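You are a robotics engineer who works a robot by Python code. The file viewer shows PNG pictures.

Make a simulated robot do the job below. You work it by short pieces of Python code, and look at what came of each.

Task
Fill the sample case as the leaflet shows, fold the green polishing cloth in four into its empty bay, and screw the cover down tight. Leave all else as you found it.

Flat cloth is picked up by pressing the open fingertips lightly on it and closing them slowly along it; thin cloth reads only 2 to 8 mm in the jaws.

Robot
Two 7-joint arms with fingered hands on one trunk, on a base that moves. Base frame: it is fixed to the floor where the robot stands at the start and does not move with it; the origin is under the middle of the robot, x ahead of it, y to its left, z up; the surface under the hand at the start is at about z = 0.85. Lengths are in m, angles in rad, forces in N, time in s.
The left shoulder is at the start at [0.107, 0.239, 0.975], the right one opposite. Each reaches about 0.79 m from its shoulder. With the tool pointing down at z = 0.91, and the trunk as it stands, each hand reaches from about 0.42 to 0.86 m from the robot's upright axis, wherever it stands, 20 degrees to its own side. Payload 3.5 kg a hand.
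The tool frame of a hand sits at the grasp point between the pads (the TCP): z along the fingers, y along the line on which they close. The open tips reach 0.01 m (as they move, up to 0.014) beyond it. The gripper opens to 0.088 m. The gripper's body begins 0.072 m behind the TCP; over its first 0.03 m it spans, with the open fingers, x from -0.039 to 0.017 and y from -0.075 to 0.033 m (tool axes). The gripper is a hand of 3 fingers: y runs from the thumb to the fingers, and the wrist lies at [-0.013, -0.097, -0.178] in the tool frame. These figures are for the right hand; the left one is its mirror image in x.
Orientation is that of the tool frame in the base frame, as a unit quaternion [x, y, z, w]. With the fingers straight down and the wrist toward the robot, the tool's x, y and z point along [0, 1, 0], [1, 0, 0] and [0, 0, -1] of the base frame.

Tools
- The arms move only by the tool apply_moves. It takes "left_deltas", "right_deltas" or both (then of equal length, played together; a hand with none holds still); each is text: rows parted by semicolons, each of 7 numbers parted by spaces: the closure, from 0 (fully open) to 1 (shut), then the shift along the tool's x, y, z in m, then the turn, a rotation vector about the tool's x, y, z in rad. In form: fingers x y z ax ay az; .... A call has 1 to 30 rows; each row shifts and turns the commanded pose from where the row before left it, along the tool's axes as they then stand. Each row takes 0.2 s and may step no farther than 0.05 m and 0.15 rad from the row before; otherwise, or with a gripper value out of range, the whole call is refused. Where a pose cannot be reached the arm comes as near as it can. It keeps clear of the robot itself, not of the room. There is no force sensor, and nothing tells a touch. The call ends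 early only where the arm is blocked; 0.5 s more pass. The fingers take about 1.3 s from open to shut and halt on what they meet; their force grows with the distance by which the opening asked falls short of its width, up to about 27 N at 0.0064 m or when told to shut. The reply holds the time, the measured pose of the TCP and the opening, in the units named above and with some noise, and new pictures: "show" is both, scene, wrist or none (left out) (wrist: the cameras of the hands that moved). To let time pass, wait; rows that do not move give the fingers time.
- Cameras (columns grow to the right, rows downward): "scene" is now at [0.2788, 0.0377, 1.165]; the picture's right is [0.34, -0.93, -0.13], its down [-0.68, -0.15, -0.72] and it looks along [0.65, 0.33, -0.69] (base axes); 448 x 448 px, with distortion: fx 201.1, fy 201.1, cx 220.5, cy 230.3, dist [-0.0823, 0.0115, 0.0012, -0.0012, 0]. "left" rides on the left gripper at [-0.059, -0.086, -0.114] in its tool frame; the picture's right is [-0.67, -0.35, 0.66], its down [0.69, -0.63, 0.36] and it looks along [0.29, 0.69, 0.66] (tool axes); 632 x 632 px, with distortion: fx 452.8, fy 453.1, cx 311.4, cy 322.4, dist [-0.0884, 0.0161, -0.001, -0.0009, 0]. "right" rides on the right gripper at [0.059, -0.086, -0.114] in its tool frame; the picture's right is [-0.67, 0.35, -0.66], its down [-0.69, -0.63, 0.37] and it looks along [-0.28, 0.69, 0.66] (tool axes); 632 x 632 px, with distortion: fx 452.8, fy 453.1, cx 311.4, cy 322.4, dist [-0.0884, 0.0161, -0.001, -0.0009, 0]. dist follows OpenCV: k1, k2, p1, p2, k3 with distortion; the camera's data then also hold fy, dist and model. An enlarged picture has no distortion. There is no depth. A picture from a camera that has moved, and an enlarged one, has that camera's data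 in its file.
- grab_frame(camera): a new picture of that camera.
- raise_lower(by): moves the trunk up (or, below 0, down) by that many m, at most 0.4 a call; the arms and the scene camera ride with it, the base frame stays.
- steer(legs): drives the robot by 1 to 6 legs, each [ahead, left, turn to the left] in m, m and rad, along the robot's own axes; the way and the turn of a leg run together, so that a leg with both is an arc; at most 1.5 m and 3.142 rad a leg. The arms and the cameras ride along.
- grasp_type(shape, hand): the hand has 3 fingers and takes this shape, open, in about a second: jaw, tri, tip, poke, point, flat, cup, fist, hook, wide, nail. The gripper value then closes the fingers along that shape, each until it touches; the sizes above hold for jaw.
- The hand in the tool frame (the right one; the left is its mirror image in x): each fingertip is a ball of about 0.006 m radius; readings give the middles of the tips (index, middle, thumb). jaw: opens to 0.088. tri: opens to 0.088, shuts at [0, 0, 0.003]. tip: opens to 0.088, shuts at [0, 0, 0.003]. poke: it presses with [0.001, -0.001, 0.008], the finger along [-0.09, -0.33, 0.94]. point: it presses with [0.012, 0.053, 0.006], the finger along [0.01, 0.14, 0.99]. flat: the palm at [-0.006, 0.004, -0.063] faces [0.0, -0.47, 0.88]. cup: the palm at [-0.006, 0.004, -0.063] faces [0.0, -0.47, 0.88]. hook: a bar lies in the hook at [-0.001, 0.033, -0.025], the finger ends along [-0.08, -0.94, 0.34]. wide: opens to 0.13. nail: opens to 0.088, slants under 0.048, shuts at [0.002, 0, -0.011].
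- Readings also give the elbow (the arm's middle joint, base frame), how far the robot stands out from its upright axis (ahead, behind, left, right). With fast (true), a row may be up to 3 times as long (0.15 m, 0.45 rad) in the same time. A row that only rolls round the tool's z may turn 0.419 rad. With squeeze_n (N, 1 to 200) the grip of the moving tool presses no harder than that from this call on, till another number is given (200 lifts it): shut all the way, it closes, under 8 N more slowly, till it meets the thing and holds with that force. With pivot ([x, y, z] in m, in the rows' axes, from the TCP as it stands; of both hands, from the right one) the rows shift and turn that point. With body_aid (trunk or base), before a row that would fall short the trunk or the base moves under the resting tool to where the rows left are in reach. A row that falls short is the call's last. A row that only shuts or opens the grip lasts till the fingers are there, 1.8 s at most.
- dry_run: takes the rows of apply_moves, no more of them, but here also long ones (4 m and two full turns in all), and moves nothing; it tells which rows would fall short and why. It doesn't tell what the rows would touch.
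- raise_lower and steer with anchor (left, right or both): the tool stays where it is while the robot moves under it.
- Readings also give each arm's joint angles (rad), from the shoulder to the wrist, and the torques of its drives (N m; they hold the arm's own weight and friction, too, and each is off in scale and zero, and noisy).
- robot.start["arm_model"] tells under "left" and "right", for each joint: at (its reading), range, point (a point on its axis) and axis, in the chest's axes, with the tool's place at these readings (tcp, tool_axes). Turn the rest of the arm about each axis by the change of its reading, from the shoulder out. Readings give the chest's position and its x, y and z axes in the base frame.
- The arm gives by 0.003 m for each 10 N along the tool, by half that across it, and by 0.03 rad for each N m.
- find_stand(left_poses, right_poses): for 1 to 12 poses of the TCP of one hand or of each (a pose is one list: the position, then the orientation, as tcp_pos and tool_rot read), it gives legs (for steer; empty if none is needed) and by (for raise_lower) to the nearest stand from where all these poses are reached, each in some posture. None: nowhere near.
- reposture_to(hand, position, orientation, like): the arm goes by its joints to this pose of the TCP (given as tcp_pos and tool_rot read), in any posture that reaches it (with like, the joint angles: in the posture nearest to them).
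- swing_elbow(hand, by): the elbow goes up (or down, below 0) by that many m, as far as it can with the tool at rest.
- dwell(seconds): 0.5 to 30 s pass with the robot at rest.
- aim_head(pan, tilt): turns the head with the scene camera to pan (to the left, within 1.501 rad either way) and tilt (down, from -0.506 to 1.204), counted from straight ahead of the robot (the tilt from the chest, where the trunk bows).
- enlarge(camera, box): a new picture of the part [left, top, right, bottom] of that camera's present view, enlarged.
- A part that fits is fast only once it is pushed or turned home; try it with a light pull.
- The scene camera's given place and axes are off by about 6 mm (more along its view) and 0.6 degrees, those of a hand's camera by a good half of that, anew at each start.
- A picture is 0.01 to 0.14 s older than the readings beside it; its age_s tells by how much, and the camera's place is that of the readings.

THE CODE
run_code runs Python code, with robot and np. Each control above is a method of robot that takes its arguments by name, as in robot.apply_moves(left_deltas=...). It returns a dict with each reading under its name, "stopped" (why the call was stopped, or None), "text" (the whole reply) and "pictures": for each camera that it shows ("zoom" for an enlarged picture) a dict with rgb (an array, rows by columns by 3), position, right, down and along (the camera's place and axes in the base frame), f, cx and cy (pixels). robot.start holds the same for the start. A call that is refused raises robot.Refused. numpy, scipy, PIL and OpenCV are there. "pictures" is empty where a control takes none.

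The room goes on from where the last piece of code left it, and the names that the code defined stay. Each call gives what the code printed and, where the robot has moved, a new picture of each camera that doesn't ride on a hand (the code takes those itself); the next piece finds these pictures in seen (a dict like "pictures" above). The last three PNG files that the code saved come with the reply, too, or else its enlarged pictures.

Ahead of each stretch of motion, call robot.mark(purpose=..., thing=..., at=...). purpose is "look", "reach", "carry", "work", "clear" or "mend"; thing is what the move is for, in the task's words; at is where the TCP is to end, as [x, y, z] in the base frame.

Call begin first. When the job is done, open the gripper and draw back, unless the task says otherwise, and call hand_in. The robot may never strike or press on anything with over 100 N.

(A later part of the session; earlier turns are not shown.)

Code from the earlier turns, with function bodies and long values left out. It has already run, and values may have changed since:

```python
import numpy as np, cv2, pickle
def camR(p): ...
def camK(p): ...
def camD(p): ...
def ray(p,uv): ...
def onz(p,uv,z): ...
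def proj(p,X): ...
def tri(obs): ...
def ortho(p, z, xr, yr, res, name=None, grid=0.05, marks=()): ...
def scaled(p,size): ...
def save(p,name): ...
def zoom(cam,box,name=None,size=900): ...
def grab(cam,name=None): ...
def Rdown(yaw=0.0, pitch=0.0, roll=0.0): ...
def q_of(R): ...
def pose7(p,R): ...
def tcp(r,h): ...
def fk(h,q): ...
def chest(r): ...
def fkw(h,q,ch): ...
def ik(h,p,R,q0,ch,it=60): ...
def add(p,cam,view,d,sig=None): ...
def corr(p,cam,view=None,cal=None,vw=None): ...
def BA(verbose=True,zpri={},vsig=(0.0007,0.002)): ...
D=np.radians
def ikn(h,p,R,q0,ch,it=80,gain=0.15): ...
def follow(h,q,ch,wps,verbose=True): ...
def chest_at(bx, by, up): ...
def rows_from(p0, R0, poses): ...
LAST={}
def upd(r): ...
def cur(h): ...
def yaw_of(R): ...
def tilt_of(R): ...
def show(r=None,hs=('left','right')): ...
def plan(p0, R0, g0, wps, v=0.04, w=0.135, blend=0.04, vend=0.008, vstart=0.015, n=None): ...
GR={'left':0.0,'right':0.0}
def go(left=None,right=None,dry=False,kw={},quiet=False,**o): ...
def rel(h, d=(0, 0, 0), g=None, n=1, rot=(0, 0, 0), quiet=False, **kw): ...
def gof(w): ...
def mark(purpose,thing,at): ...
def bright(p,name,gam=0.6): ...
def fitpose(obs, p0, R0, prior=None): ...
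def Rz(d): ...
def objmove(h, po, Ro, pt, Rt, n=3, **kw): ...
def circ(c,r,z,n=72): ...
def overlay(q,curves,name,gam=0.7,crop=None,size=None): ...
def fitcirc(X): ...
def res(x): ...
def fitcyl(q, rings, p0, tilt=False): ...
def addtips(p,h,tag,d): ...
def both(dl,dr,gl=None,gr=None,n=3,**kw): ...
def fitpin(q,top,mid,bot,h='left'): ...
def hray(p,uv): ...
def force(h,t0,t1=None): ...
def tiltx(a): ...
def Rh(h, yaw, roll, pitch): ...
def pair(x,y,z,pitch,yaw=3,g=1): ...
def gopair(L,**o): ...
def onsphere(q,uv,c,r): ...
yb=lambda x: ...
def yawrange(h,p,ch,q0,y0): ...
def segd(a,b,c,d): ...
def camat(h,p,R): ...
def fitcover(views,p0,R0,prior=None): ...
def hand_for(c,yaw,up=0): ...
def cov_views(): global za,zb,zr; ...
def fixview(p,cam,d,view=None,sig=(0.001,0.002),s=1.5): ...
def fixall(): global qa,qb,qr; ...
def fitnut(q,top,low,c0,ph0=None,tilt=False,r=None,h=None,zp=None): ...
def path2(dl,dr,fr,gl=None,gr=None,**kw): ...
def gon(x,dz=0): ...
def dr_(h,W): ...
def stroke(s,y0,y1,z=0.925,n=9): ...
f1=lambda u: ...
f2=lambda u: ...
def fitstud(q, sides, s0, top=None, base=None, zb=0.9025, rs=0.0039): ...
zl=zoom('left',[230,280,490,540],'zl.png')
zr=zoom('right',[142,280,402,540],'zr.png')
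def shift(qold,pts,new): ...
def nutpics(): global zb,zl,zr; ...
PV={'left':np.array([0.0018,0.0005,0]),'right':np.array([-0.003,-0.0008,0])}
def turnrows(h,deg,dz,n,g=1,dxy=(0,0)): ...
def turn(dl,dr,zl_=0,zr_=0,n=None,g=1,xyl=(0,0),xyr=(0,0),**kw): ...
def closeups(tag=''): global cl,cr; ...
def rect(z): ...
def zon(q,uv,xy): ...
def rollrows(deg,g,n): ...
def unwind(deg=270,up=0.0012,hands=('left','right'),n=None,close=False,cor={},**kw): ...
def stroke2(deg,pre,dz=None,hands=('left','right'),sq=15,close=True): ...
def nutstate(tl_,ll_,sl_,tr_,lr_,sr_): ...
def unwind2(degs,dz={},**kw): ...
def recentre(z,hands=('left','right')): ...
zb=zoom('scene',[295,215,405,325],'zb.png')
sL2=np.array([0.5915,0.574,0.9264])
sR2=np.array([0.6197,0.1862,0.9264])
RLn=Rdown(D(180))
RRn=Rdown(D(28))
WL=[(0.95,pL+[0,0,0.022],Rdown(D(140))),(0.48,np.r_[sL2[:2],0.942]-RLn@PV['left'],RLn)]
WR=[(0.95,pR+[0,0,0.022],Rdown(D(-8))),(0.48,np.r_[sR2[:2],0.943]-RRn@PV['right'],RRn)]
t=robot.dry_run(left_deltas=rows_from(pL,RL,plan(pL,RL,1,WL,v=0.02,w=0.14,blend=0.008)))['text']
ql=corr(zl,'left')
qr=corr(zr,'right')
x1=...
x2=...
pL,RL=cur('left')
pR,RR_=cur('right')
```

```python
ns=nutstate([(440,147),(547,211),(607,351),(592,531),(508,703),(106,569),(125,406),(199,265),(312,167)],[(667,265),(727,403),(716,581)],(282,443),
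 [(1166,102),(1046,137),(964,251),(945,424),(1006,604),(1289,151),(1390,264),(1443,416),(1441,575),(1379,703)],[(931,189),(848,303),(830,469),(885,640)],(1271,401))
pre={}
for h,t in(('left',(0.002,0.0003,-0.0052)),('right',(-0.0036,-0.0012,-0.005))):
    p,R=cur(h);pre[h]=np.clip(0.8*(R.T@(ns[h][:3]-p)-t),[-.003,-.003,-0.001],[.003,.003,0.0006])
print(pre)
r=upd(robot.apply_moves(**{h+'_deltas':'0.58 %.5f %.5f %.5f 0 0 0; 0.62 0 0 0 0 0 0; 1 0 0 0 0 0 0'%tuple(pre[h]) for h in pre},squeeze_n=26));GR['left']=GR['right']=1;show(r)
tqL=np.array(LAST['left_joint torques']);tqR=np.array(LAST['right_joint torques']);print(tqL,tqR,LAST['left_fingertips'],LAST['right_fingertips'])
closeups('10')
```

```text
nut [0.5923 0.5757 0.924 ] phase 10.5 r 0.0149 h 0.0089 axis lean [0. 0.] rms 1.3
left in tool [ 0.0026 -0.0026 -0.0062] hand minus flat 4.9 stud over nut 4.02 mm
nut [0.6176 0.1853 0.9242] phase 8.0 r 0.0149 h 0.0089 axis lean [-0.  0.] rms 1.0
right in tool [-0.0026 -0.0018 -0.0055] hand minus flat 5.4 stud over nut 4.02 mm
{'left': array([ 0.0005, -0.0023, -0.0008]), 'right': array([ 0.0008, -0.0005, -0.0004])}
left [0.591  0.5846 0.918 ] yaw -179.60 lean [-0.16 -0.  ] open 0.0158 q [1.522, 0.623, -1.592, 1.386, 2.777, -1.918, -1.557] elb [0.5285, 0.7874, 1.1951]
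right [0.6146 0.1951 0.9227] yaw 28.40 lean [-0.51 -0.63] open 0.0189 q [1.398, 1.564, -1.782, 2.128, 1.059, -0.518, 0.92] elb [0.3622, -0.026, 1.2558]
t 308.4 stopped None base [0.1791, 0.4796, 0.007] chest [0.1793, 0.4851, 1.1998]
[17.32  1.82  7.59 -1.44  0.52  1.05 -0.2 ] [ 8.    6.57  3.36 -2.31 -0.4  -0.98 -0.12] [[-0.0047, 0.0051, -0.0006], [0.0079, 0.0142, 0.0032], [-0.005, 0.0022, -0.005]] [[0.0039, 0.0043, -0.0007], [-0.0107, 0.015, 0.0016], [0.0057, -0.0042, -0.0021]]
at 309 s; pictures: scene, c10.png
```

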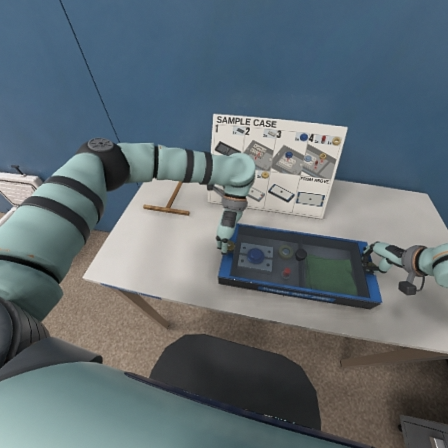

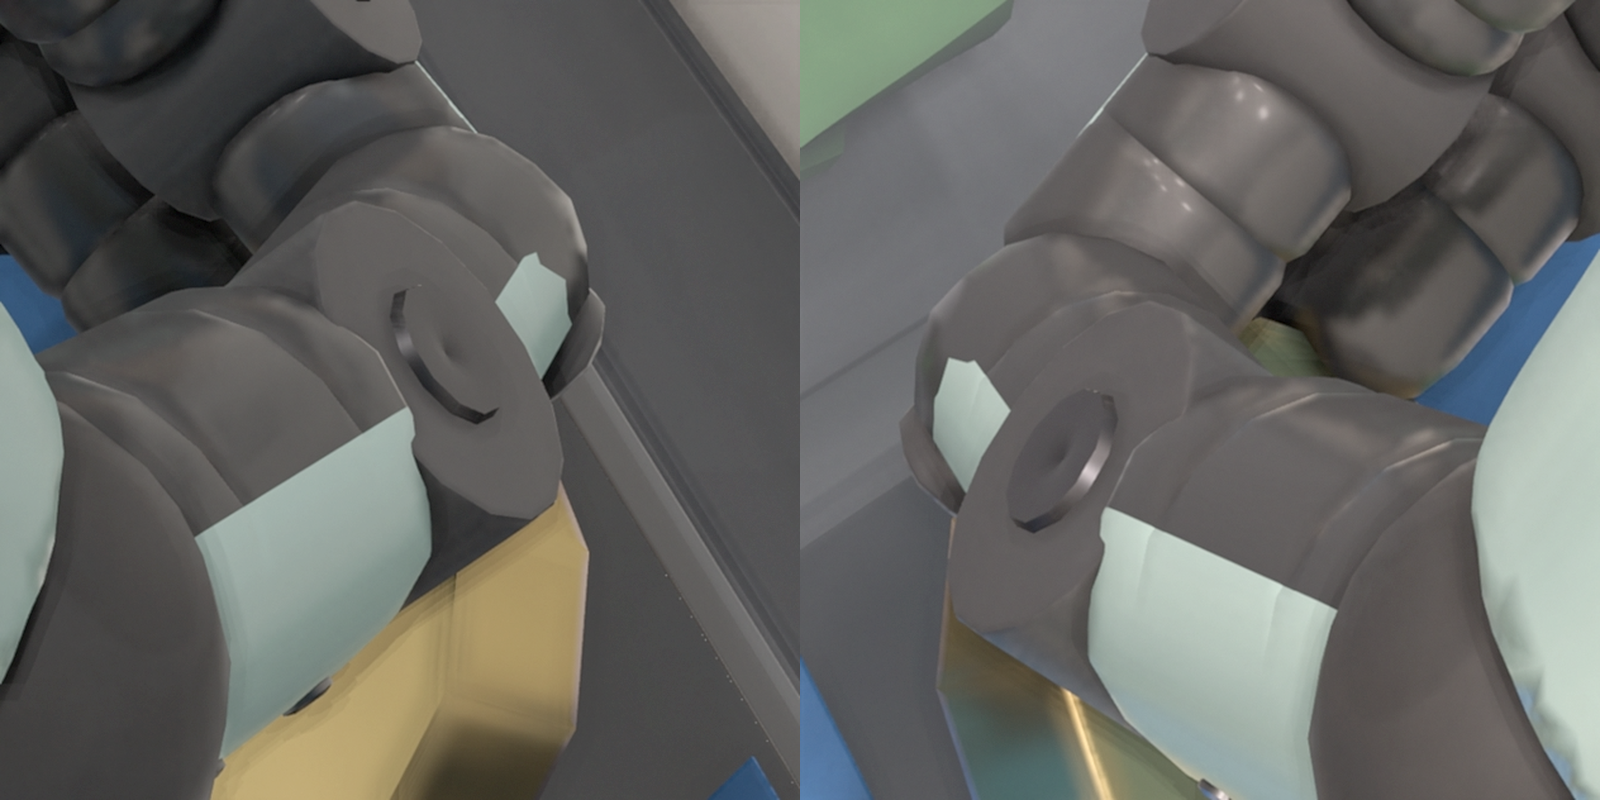

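```python
r=upd(robot.apply_moves(left_deltas='0.75 0 0 -0.001 0 0 0; 0.48 0 0 0 0 0 0',right_deltas='0.75 0 0 -0.001 0 0 0; 0.48 0 0 0 0 0 0',squeeze_n=15));GR['left']=GR['right']=0.48;show(r)
t1L=np.array(LAST['left_joint torques']);t1R=np.array(LAST['right_joint torques']);print(t1L,t1R)
print('force was',force('left',t1L,tqL),force('right',t1R,tqR))
zl=zoom('left',[170,290,430,550],'zl.png');zr=zoom('right',[202,290,462,550],'zr.png');bright(zl,'zl.png',0.7);bright(zr,'zr.png',0.7)
zs=zoom('scene',[205,190,395,380],'zs.png',size=1000);bright(zs,'zs.png',0.65)
```

```text
left [0.595  0.5774 0.9206] yaw -179.59 lean [-0.16  0.16] open 0.0468 q [1.527, 0.62, -1.59, 1.381, 2.784, -1.922, -1.553] elb [0.5304, 0.7836, 1.1966]
right [0.6169 0.1895 0.9209] yaw 28.41 lean [-0.45 -0.53] open 0.0466 q [1.401, 1.569, -1.784, 2.129, 1.063, -0.52, 0.915] elb [0.3597, -0.0266, 1.262]
t 310.4 stopped None base [0.1792, 0.4793, 0.005] chest [0.181, 0.4793, 1.1996]
[14.37  3.99  4.89 -0.23  0.18  0.11  0.05] [ 9.02  4.9   5.14  0.52 -0.15  0.12  0.12]
force was [-4.5598  6.7611 -2.7337] [-1.7981  5.1362  3.5583]
at 310 s; pictures: scene, zl.png, zr.png, zs.png
```

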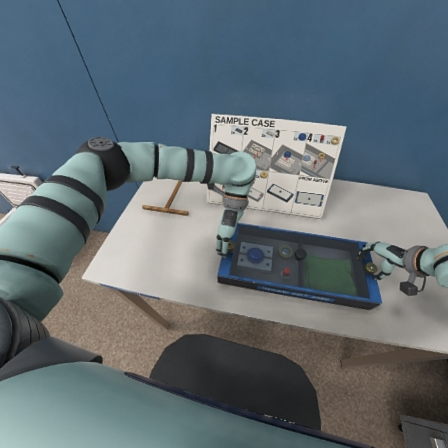

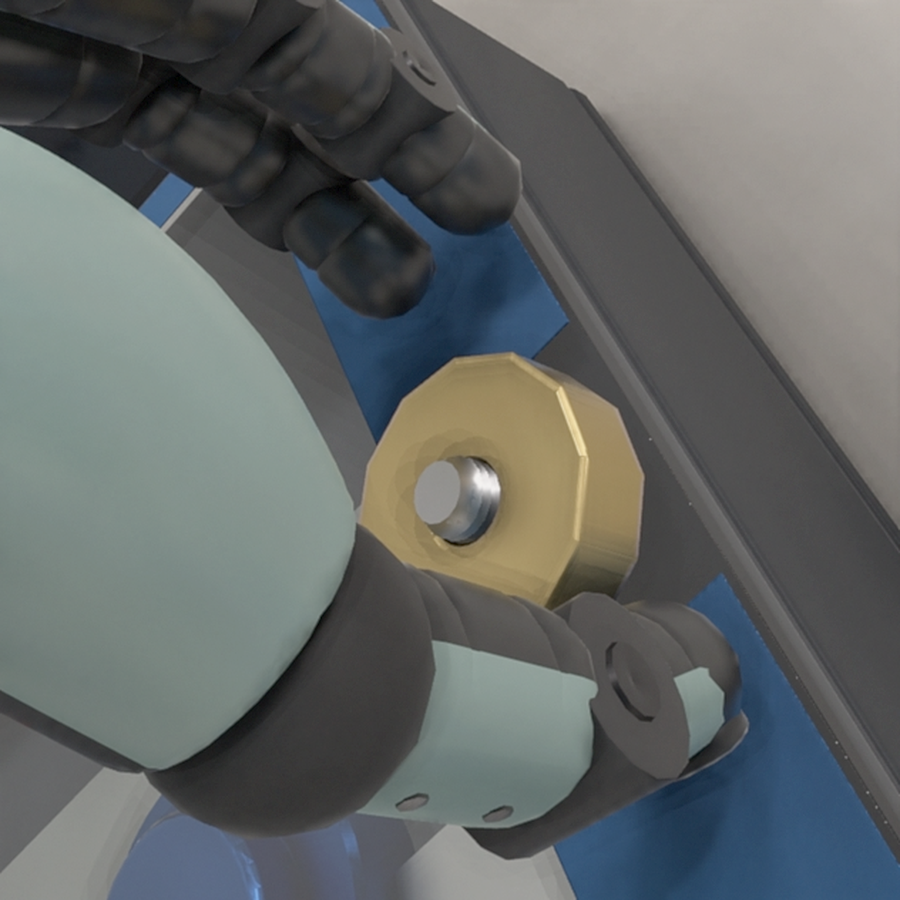

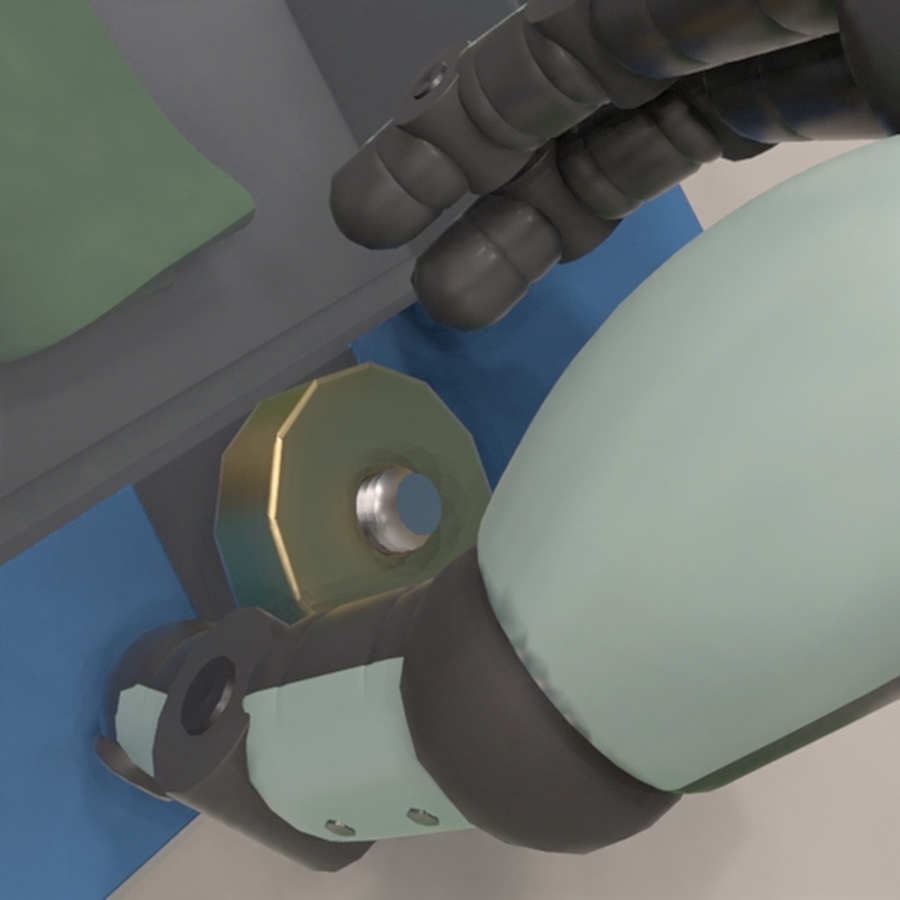

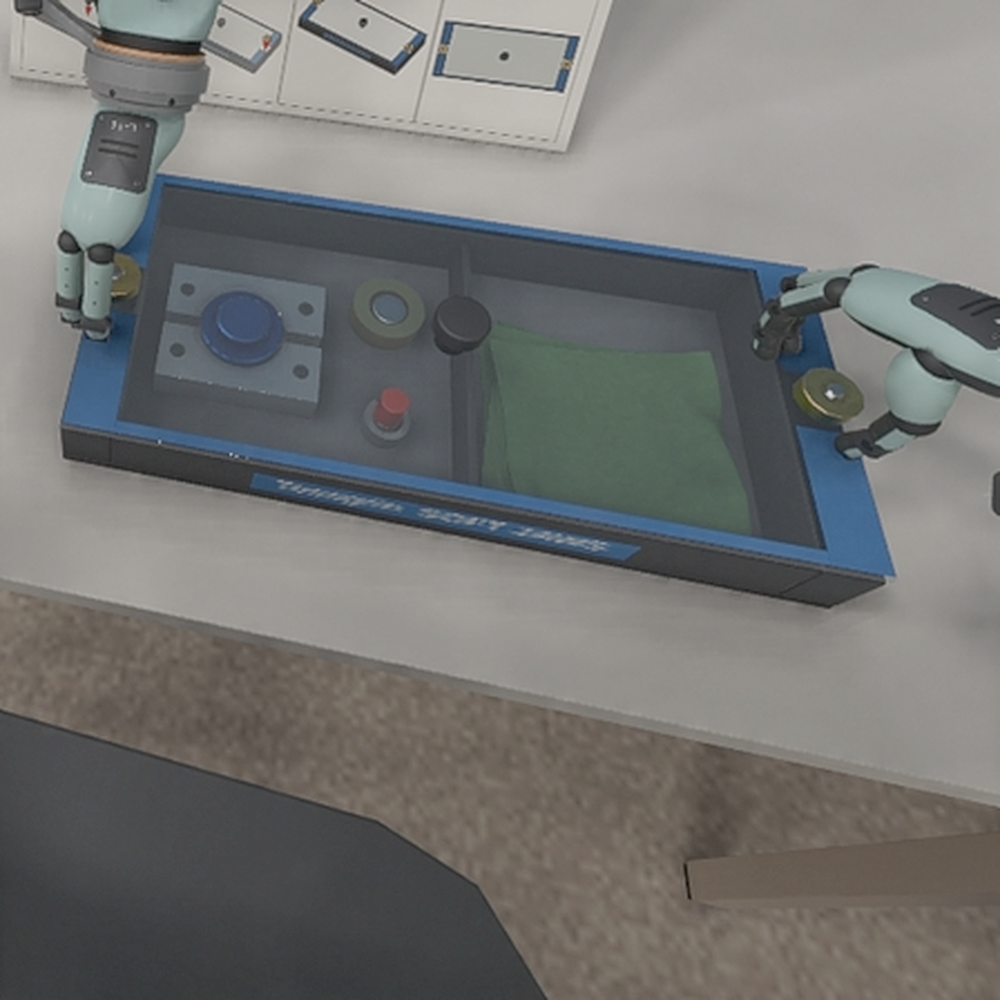

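```python
ql=corr(zl,'left');qr=corr(zr,'right');qs=corr(zs,'scene','S61')
x1,_=fitnut(ql,[(454,358),(514,351),(563,386),(588,457),(581,541),(401,402),(367,468)],[(618,410),(644,477),(638,558)],np.r_[sL2[:2],0.9223],r=0.01485,h=0.009)
x2,_=fitnut(qr,[(371,362),(315,379),(277,435),(270,517),(295,600),(428,382),(473,436)],[(260,402),(222,457),(215,535)],np.r_[sR2[:2],0.9223],r=0.01485,h=0.009)
print('stud over nut',1000*(zon(ql,(437,492),x1)-x1[2]),1000*(zon(qr,(419,504),x2)-x2[2]))
for h,x in(('left',x1),('right',x2)):
    p,R=cur(h);print(h,'nut top in tool',np.round(R.T@(x[:3]-p),4),'hand minus flat',round((yaw_of(R)-np.degrees(x[3]))%30-15,1),LAST[h+'_fingertips'])
a_=onz(qs,(63,422),0.9074);b_=onz(qs,(895,575),0.9074);print(a_,b_,np.degrees(np.arctan2(*(b_-a_)[[1,0]])))
print(onz(qs,(831,392),0.9264),onz(qs,(118,272),0.9264))
```

```text
nut [0.5993 0.5693 0.9225] phase 9.5 r 0.0149 h 0.0090 axis lean [0. 0.] rms 1.1
nut [0.6179 0.1787 0.9257] phase 7.0 r 0.0149 h 0.0090 axis lean [-0.  0.] rms 1.0
stud over nut 4.12015202491578 4.045711391387208
left nut top in tool [ 0.0081 -0.0042 -0.0019] hand minus flat 5.9 [[-0.0052, 0.0294, 0.003], [0.0103, 0.0291, 0.0024], [0.0001, -0.0296, 0.0022]]
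right nut top in tool [-0.01   -0.0044 -0.0047] hand minus flat 6.4 [[0.0048, 0.0295, 0.0031], [-0.0083, 0.0295, 0.0034], [-0.0007, -0.0295, 0.0027]]
[0.5058 0.575  0.9074] [0.5305 0.1584 0.9074] -86.5987100060187
[0.6158 0.1825 0.9264] [0.5969 0.5661 0.9264]
at 310 s; pictures: none, as the robot has not moved
```

```python
x1,_=fitnut(ql,[(454,358),(514,351),(563,386),(588,457),(581,541),(401,402),(367,468)],[(618,410),(644,477),(638,558)],np.r_[sL2[:2],0.9238],r=0.01485,h=0.009,zp=0.0002)
x2,_=fitnut(qr,[(371,362),(315,379),(277,435),(270,517),(295,600),(428,382),(473,436)],[(260,402),(222,457),(215,535)],np.r_[sR2[:2],0.9245],r=0.01485,h=0.009,zp=0.0002)
pre={}
for h,x,t in(('left',x1,(0.0008,0.0003,-0.0058)),('right',x2,(-0.0025,-0.0012,-0.0056))):
    p,R=cur(h);pre[h]=R.T@(x[:3]-p)-t
print(pre)
r=upd(robot.apply_moves(**{h+'_deltas':'0.48 %.5f %.5f %.5f 0 0 0; 0.52 %.5f %.5f %.5f 0 0 0'%(*(0.6*pre[h]),*(0.35*pre[h])) for h in pre}));GR['left']=GR['right']=0.52;show(r)
closeups('11')
```

```text
nut [0.6    0.5699 0.9235] phase 9.5 r 0.0148 h 0.0089 axis lean [-0.  0.] rms 1.3
nut [0.6186 0.1785 0.9248] phase 7.1 r 0.0149 h 0.0090 axis lean [-0.  0.] rms 1.1
{'left': array([ 0.0067, -0.0052,  0.0029]), 'right': array([-0.008 , -0.0025,  0.0018])}
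left [0.5964 0.5702 0.9155] yaw -179.60 lean [-0.16 -0.  ] open 0.0402 q [1.522, 0.592, -1.59, 1.342, 2.784, -1.929, -1.56] elb [0.529, 0.7766, 1.1939]
right [0.6182 0.1811 0.9194] yaw 28.41 lean [-0.45 -0.53] open 0.0398 q [1.401, 1.578, -1.796, 2.11, 1.084, -0.494, 0.867] elb [0.3536, -0.0255, 1.2588]
t 311.2 stopped None base [0.1792, 0.4793, 0.005] chest [0.1807, 0.4795, 1.1997]
at 311 s; pictures: scene, c11.png
```

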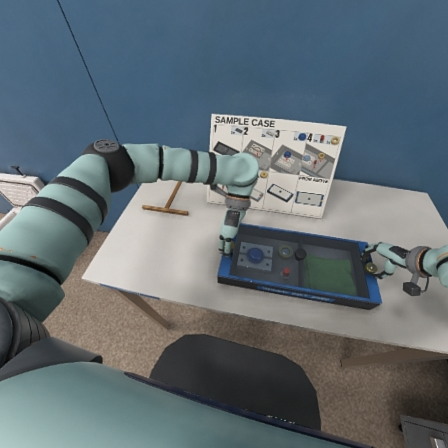

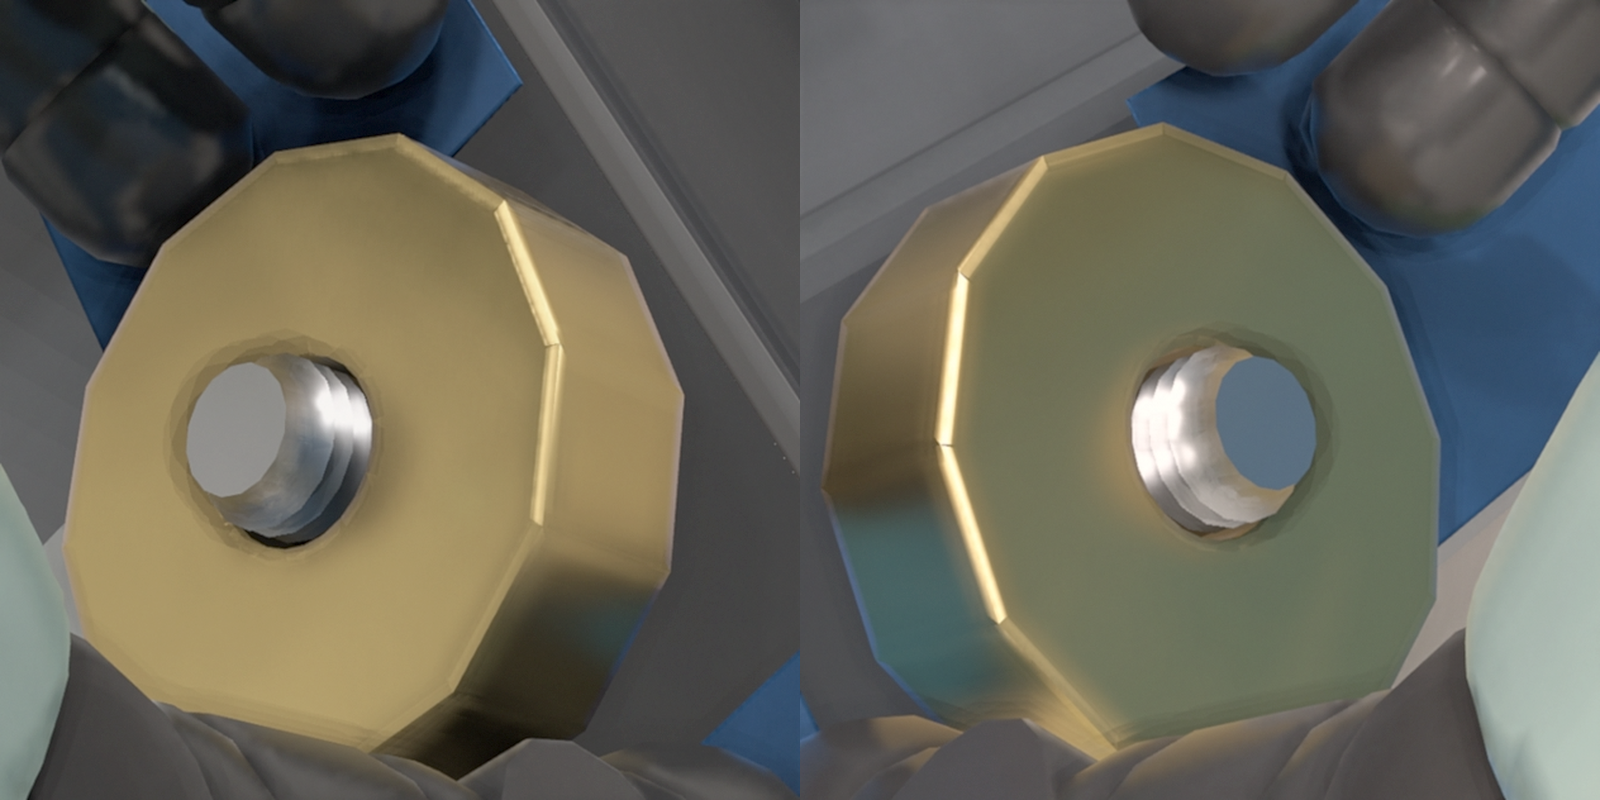

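```python
ns=nutstate([(399,133),(506,199),(564,343),(545,523),(457,696),(63,552),(87,386),(162,244),(273,152)],[(626,255),(684,394),(670,573)],(236,429),
 [(1163,122),(1042,157),(958,270),(937,443),(997,624),(1287,173),(1386,287),(1440,440),(1437,599)],[(925,210),(841,321),(822,488),(877,658)],(1266,422))
print(LAST['left_joint torques'],LAST['right_joint torques'],force('left',t1L),force('right',t1R))
```

```text
nut [0.6007 0.5687 0.9246] phase 9.4 r 0.0149 h 0.0088 axis lean [ 0. -0.] rms 1.5
left in tool [ 0.0015 -0.0043 -0.0092] hand minus flat 6.0 stud over nut 4.06 mm
nut [0.617  0.1778 0.9241] phase 7.4 r 0.0149 h 0.0089 axis lean [-0.  0.] rms 1.3
right in tool [-0.0024 -0.0027 -0.0046] hand minus flat 6.0 stud over nut 4.10 mm
[13.89, 3.87, 4.86, -0.22, 0.19, 0.06, 0.02] [8.86, 4.65, 5.14, 0.32, -0.15, 0.14, 0.08] [ 0.4506 -0.2371  0.5165] [-0.8178 -0.3591  1.0785]
at 311 s; pictures: none, as the robot has not moved
```

```python
pre={'left':(0.0005,-0.0036,-0.0015),'right':(0.0002,-0.0012,0.0019)}
r=upd(robot.apply_moves(**{h+'_deltas':'0.54 %.5f %.5f %.5f 0 0 0; 0.58 0 0 0 0 0 0; 1 0 0 0 0 0 0'%tuple(pre[h]) for h in pre},squeeze_n=15));GR['left']=GR['right']=1;show(r)
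tqL=np.array(LAST['left_joint torques']);tqR=np.array(LAST['right_joint torques']);print(tqL,tqR,LAST['left_fingertips'],LAST['right_fingertips'])
print(force('left',t1L),force('right',t1R))
closeups('12')
```

```text
left [0.6013 0.5721 0.9188] yaw -179.51 lean [-0.16 -0.  ] open 0.0242 q [1.527, 0.585, -1.59, 1.319, 2.796, -1.944, -1.562] elb [0.5277, 0.777, 1.1958]
right [0.6162 0.1819 0.9172] yaw 28.41 lean [-0.45 -0.53] open 0.0217 q [1.395, 1.578, -1.794, 2.112, 1.073, -0.49, 0.873] elb [0.3571, -0.0285, 1.2602]
t 313.7 stopped None base [0.1792, 0.4794, 0.005] chest [0.1805, 0.4803, 1.2004]
[14.56  3.28  5.35 -0.29  0.38  0.3  -0.05] [ 9.03  5.25  5.36 -0.39 -0.17  0.14  0.05] [[-0.0051, 0.0192, 0.003], [0.0085, 0.0205, 0.0033], [-0.0014, -0.0146, 0.0019]] [[0.0051, 0.0157, 0.0032], [-0.0094, 0.0172, 0.0035], [0.001, -0.018, 0.0017]]
[-0.018   1.4012 -0.2271] [-1.3685  0.2068  0.3939]
at 314 s; pictures: scene, c12.png
```

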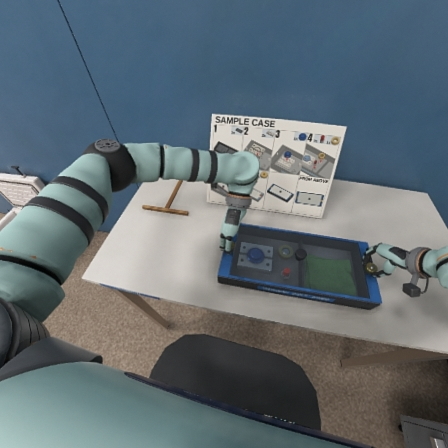

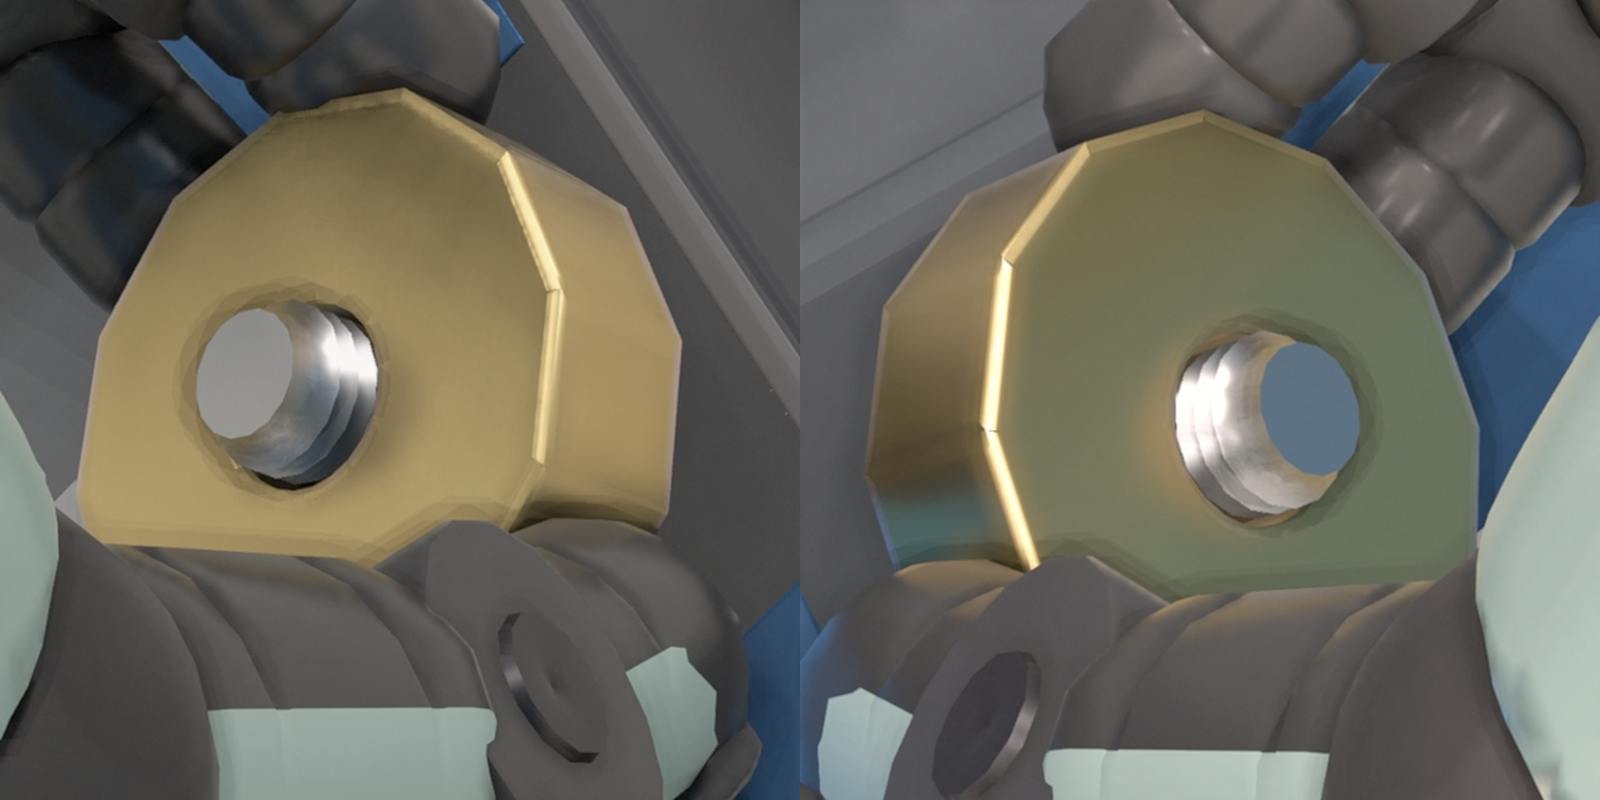

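```python
PV={'left':np.array([0.0005,0.002,0]),'right':np.array([-0.002,-0.0005,0])}
def wrench(h,t0):
    pp,RR,P,A_=fkw(h,LAST[h+'_joint angles'],chest(LAST));J=np.hstack([np.cross(A_,pp-P),A_[:,2:3]])
    w=np.array([1,1,1,1.5,6,6,10.])
    return np.round(np.linalg.lstsq(J*w[:,None],-(np.array(LAST[h+'_joint torques'])-t0)*w,rcond=None)[0],2)
mark('work','brass nuts',(0.599,0.57,0.918))
turn(12,12,n=3)
print(wrench('left',tqL),wrench('right',tqR))
closeups('13')
```

```text
left [0.6018 0.5725 0.9187] yaw 168.80 lean [-0.15  0.18] open 0.0235 q [1.543, 0.538, -1.595, 1.304, 2.794, -2.059, -1.641] elb [0.536, 0.7613, 1.1935]
right [0.6163 0.1822 0.9175] yaw 16.26 lean [-0.64 -0.09] open 0.0211 q [1.314, 1.571, -1.695, 2.169, 0.92, -0.686, 1.288] elb [0.3563, -0.0301, 1.252]
t 315.0 stopped None base [0.1792, 0.4794, 0.005] chest [0.1807, 0.4808, 1.2003]
left pivot [0.5997 0.5724 0.9187] tq [15.32, 3.17, 5.72, -0.25, 0.41, 0.27, -0.07] [[-0.0049, 0.0186, 0.0033], [0.0085, 0.0205, 0.0033], [-0.0031, -0.0133, 0.0024]]
right pivot [0.6164 0.1801 0.9175] tq [8.54, 6.12, 5.29, -0.52, -0.31, -0.42, 0.12] [[0.0066, 0.0151, 0.0031], [-0.0092, 0.0195, 0.0036], [-0.0019, -0.0183, 0.0017]]
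[-0.37  0.24 -1.4   0.04] [ 0.72  2.6  -0.95  0.13]
at 315 s; pictures: scene, c13.png
```

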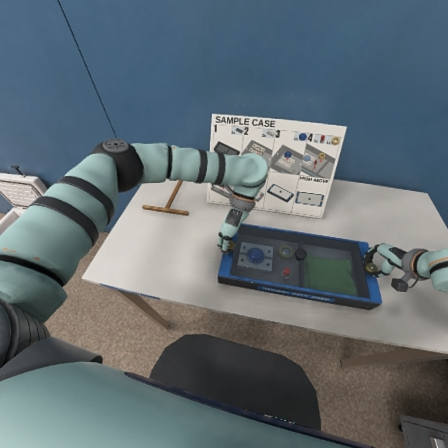

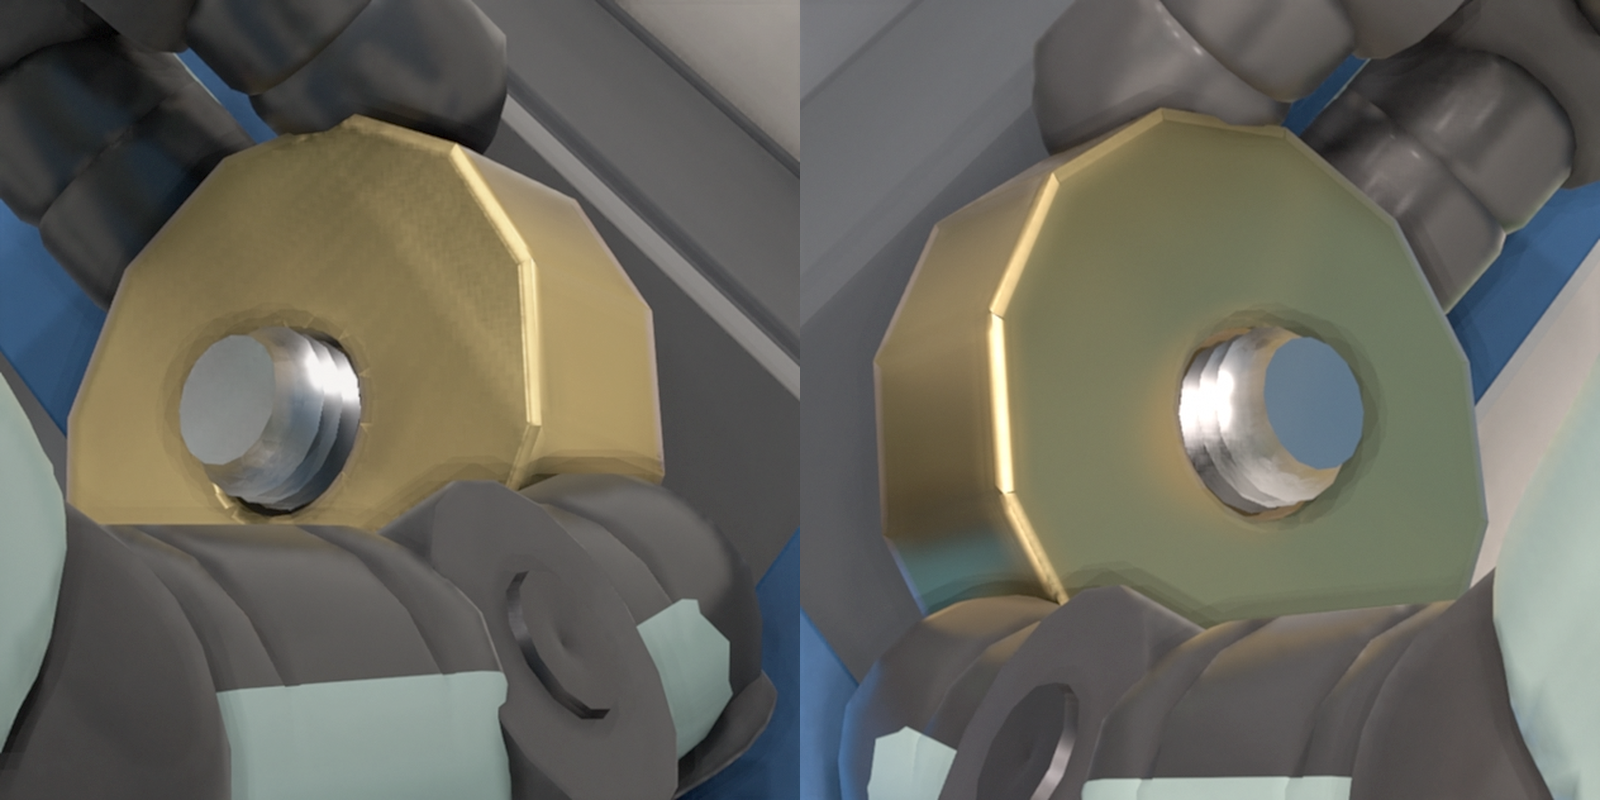

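```python
ns=nutstate([(353,114),(459,144),(535,262),(540,426),(68,417),(125,268),(224,158)],[(575,198),(652,310),(664,470)],(226,399),
 [(1161,108),(1052,172),(992,312),(999,492),(1287,127),(1394,219),(1468,359),(1488,521)],[(938,223),(874,358),(882,536)],(1314,403))
```

```text
nut [0.5985 0.5683 0.9239] phase 8.6 r 0.0149 h 0.0089 axis lean [0. 0.] rms 2.5
left in tool [ 0.0048  0.0024 -0.0052] hand minus flat -4.8 stud over nut 4.32 mm
nut [0.6181 0.1785 0.9241] phase 6.7 r 0.0149 h 0.0089 axis lean [-0. -0.] rms 1.5
right in tool [-0.004   0.0006 -0.0066] hand minus flat -5.4 stud over nut 4.18 mm
at 315 s; pictures: none, as the robot has not moved
```

```python
pL,RL=cur('left')
turn(9,9,n=3,xyl=(RL[:,0]*0.002)[:2])
print(wrench('left',tqL),wrench('right',tqR))
closeups('14')
```

```text
left [0.6027 0.5729 0.9185] yaw 159.80 lean [0.06 0.32] open 0.0236 q [1.571, 0.504, -1.625, 1.306, 2.787, -2.115, -1.717] elb [0.5349, 0.7484, 1.1968]
right [0.6174 0.1853 0.9186] yaw 7.46 lean [-0.4  -0.11] open 0.0207 q [1.283, 1.546, -1.648, 2.208, 0.874, -0.855, 1.553] elb [0.3588, -0.0275, 1.2432]
t 316.0 stopped None base [0.1793, 0.4794, 0.007] chest [0.1814, 0.4827, 1.2007]
left pivot [0.6007 0.5731 0.9185] tq [15.27, 1.15, 6.09, 0.49, 0.84, 0.73, -0.16] [[-0.005, 0.017, 0.0026], [0.0085, 0.0205, 0.0033], [-0.0016, -0.0149, 0.0013]]
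right pivot [0.6172 0.1833 0.9186] tq [8.38, 8.88, 4.9, -1.67, -0.64, -1.37, -0.1] [[0.0055, 0.0124, 0.0025], [-0.0094, 0.0176, 0.0024], [0.0059, -0.013, 0.0017]]
[ 0.95  3.11 -0.5   0.06] [ 2.19  8.08 -4.57  0.03]
at 316 s; pictures: scene, c14.png
```

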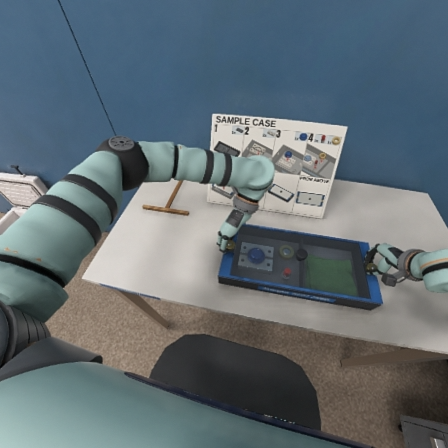

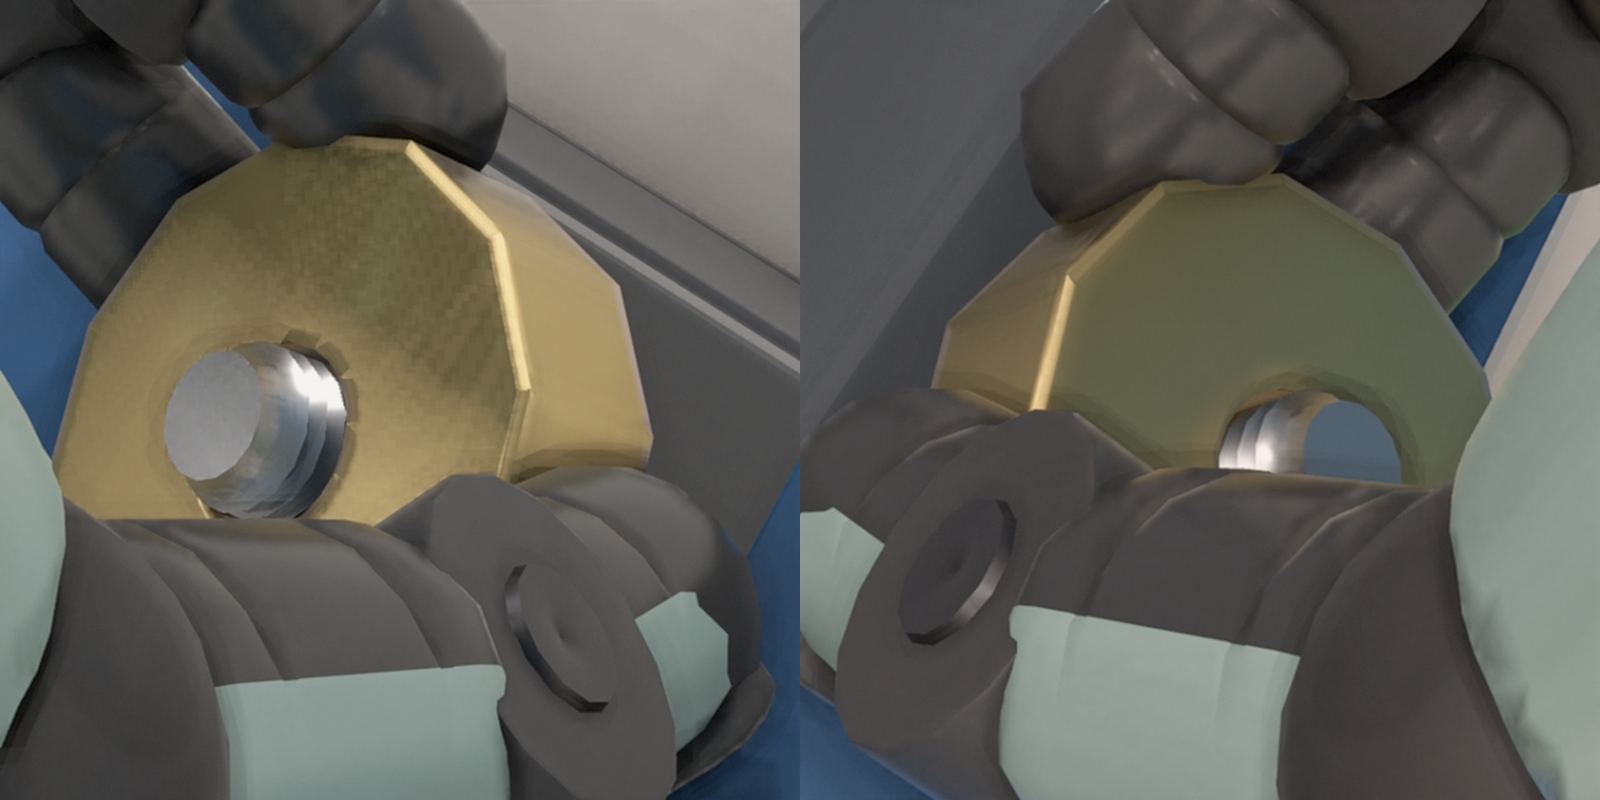

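```python
ns=nutstate([(412,140),(503,234),(531,388),(89,326),(175,204)],[(526,192),(620,286),(653,437)],(212,414),
 [(1160,182),(1067,277),(1280,173),(1402,245)],[(1047,229),(948,324)],(1352,455))
r=robot.grab_frame(camera='left');print([k for k in r])
```

```text
nut [0.5998 0.568  0.9224] phase 9.0 r 0.0149 h 0.0089 axis lean [ 0. -0.] rms 1.9
left in tool [ 0.0056  0.001  -0.004 ] hand minus flat -14.2 stud over nut 4.24 mm
nut [0.6168 0.1788 0.9241] phase 7.3 r 0.0149 h 0.0089 axis lean [-0.  0.] rms 1.8
right in tool [-0.0064 -0.0015 -0.0055] hand minus flat -14.9 stud over nut 4.28 mm
['stopped', 'text', 'taken', 'pictures']
at 316 s; pictures: none, as the robot has not moved
```

```python
sL=np.array([0.5995,0.569,0.9264]);sR=np.array([0.6173,0.1792,0.9264])
mark('work','brass nuts',(sL[0],sL[1],0.918))
r=upd(robot.apply_moves(left_deltas='0.46 0 0 0 0 0 0',right_deltas='0.46 0 0 0 0 0 0'));GR['left']=GR['right']=0.46;show(r)
t1L=np.array(LAST['left_joint torques']);t1R=np.array(LAST['right_joint torques']);print(t1L,t1R)
closeups('15')
```

```text
left [0.6022 0.5682 0.9184] yaw 159.64 lean [0.22 0.29] open 0.0469 q [1.571, 0.503, -1.623, 1.306, 2.786, -2.114, -1.719] elb [0.537, 0.7471, 1.1971]
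right [0.6179 0.181  0.9181] yaw 7.38 lean [-0.32 -0.02] open 0.047 q [1.285, 1.548, -1.649, 2.206, 0.878, -0.855, 1.548] elb [0.3598, -0.0319, 1.247]
t 317.4 stopped None base [0.1792, 0.4792, 0.005] chest [0.1794, 0.4793, 1.1989]
[14.21  3.62  4.55 -0.59  0.19  0.    0.04] [ 8.98  5.    4.9   0.45 -0.22  0.08  0.03]
at 317 s; pictures: scene, c15.png
```

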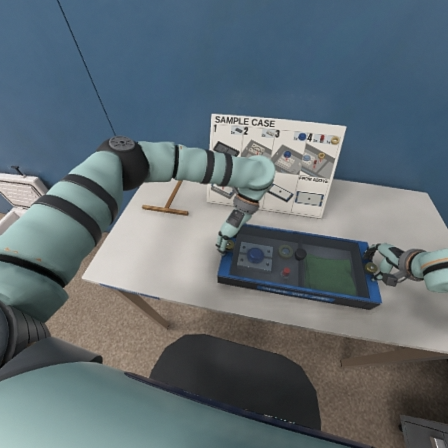

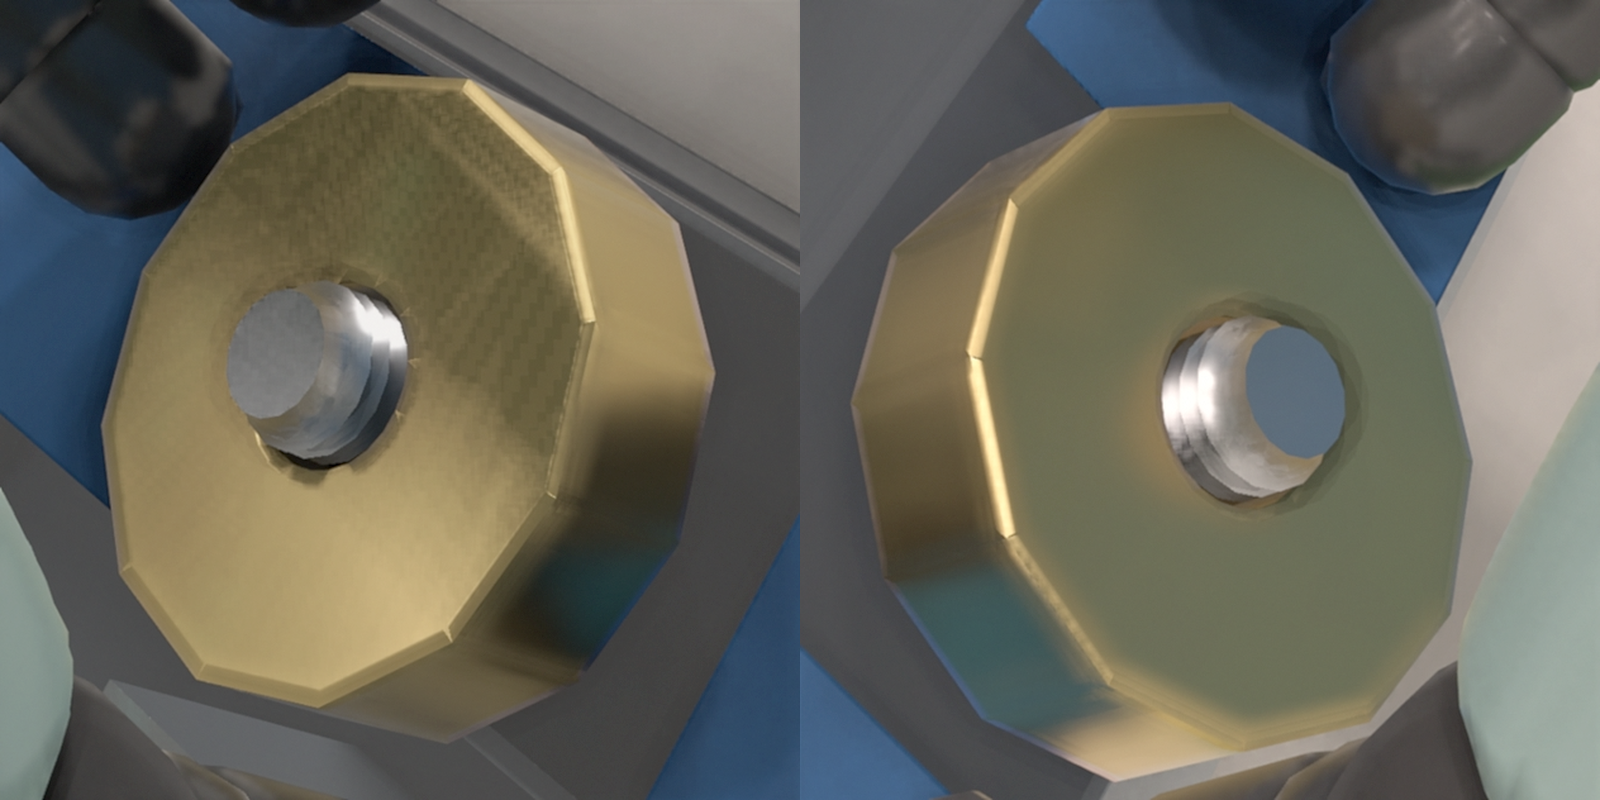

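```python
ns=nutstate([(347,73),(470,79),(563,168),(595,321),(556,498),(452,642),(325,707),(196,680),(118,571),(101,427),(142,271),(230,144)],[(587,136),(679,222),(715,373),(679,545),(578,685),(447,743)],(275,354),
 [(1228,102),(1106,108),(1010,198),(969,355),(1000,536),(1107,685),(1245,751),(1373,724),(1453,613),(1473,462),(1435,303),(1345,173)],[(990,162),(893,249),(851,403),(887,579),(984,719),(1113,781)],(1295,391))
def wr(h,dt,c):
    pp,RR,P,A_=fkw(h,LAST[h+'_joint angles'],chest(LAST));c=pp+RR@c;J=np.hstack([np.cross(A_,c-P),A_[:,2:3]])
    w=np.array([1,1,1,1.5,6,6,10.]);x=np.linalg.lstsq(J*w[:,None],-dt*w,rcond=None)[0]
    print(h,np.round(x,2),'res',np.round(J@x+dt,2),'sd',np.round(np.sqrt(np.diag(np.linalg.inv((J*w[:,None]).T@(J*w[:,None]))))*0.35,2))
wr('left',np.array([15.27,1.15,6.09,0.49,0.84,0.73,-0.16])-t1L,np.array([0.004,0.001,0.002]))
wr('right',np.array([8.38,8.88,4.9,-1.67,-0.64,-1.37,-0.1])-t1R,np.array([-0.005,-0.001,0.002]))
```

```text
nut [0.5991 0.5688 0.9223] phase 9.2 r 0.0149 h 0.0089 axis lean [ 0. -0.] rms 1.5
left in tool [ 0.0004  0.0031 -0.0039] hand minus flat -14.5 stud over nut 4.04 mm
nut [0.6166 0.1786 0.9227] phase 7.3 r 0.0149 h 0.0089 axis lean [0. 0.] rms 1.7
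right in tool [-0.0022 -0.0016 -0.0046] hand minus flat -14.9 stud over nut 4.02 mm
left [ 0.72  5.17 -0.79  0.08] res [ 0.31 -0.4  -0.04  0.39 -0.04 -0.    0.02] sd [0.41 0.38 0.65 0.04]
right [ 1.12  7.74 -3.73  0.1 ] res [-0.66 -0.07  0.32  0.37 -0.07 -0.04  0.02] sd [0.72 0.32 1.01 0.04]
at 317 s; pictures: none, as the robot has not moved
```

```python
a={}
n=13;w=np.minimum(1,np.minimum(np.arange(1,n+1)/2+0.1,np.arange(n,0,-1)/2+0.1));w=w/w.sum()*D(198)
a['right_deltas']='; '.join(['0.48 0 0 0 0 0 %.5f'%-x for x in w]+['0.52 0.0005 -0.0003 0.0008 0 0 0'])
pL,RL=cur('left');c=pL+RL@np.array([0.0004,0.0031,-0.0039]);Rn=Rdown(D(174.4));pn=c-Rn@np.array([-0.001,0.0005,-0.0057])
a['left_deltas']=rows_from(pL,RL,plan(pL,RL,0.46,[(0.52,pn,Rn)],n=n+1))
t=robot.dry_run(**a)['text'];print(t[:200])
if 'every row' in t:
    r=upd(robot.apply_moves(**a));GR['left']=GR['right']=0.52;show(r)
    closeups('16')
```

```text
every row is in reach
left fingertips at the last pose, as now bent (base frame): [[0.57, 0.576, 0.914], [0.569, 0.561, 0.913], [0.629, 0.565, 0.915]]
right fingertips at the last pose, as now bent (b
left [0.6011 0.5679 0.9159] yaw 174.16 lean [-0.16  0.01] open 0.0425 q [1.541, 0.555, -1.604, 1.318, 2.793, -1.986, -1.611] elb [0.5343, 0.767, 1.1939]
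right [0.6191 0.1815 0.9173] yaw -154.68 lean [-0.54 -0.2 ] open 0.0417 q [1.379, 0.99, -1.524, 1.468, 2.646, -2.321, -1.976] elb [0.4867, 0.0721, 1.1975]
t 320.7 stopped None base [0.1792, 0.4793, 0.005] chest [0.1801, 0.4803, 1.2008]
at 321 s; pictures: scene, c16.png
```

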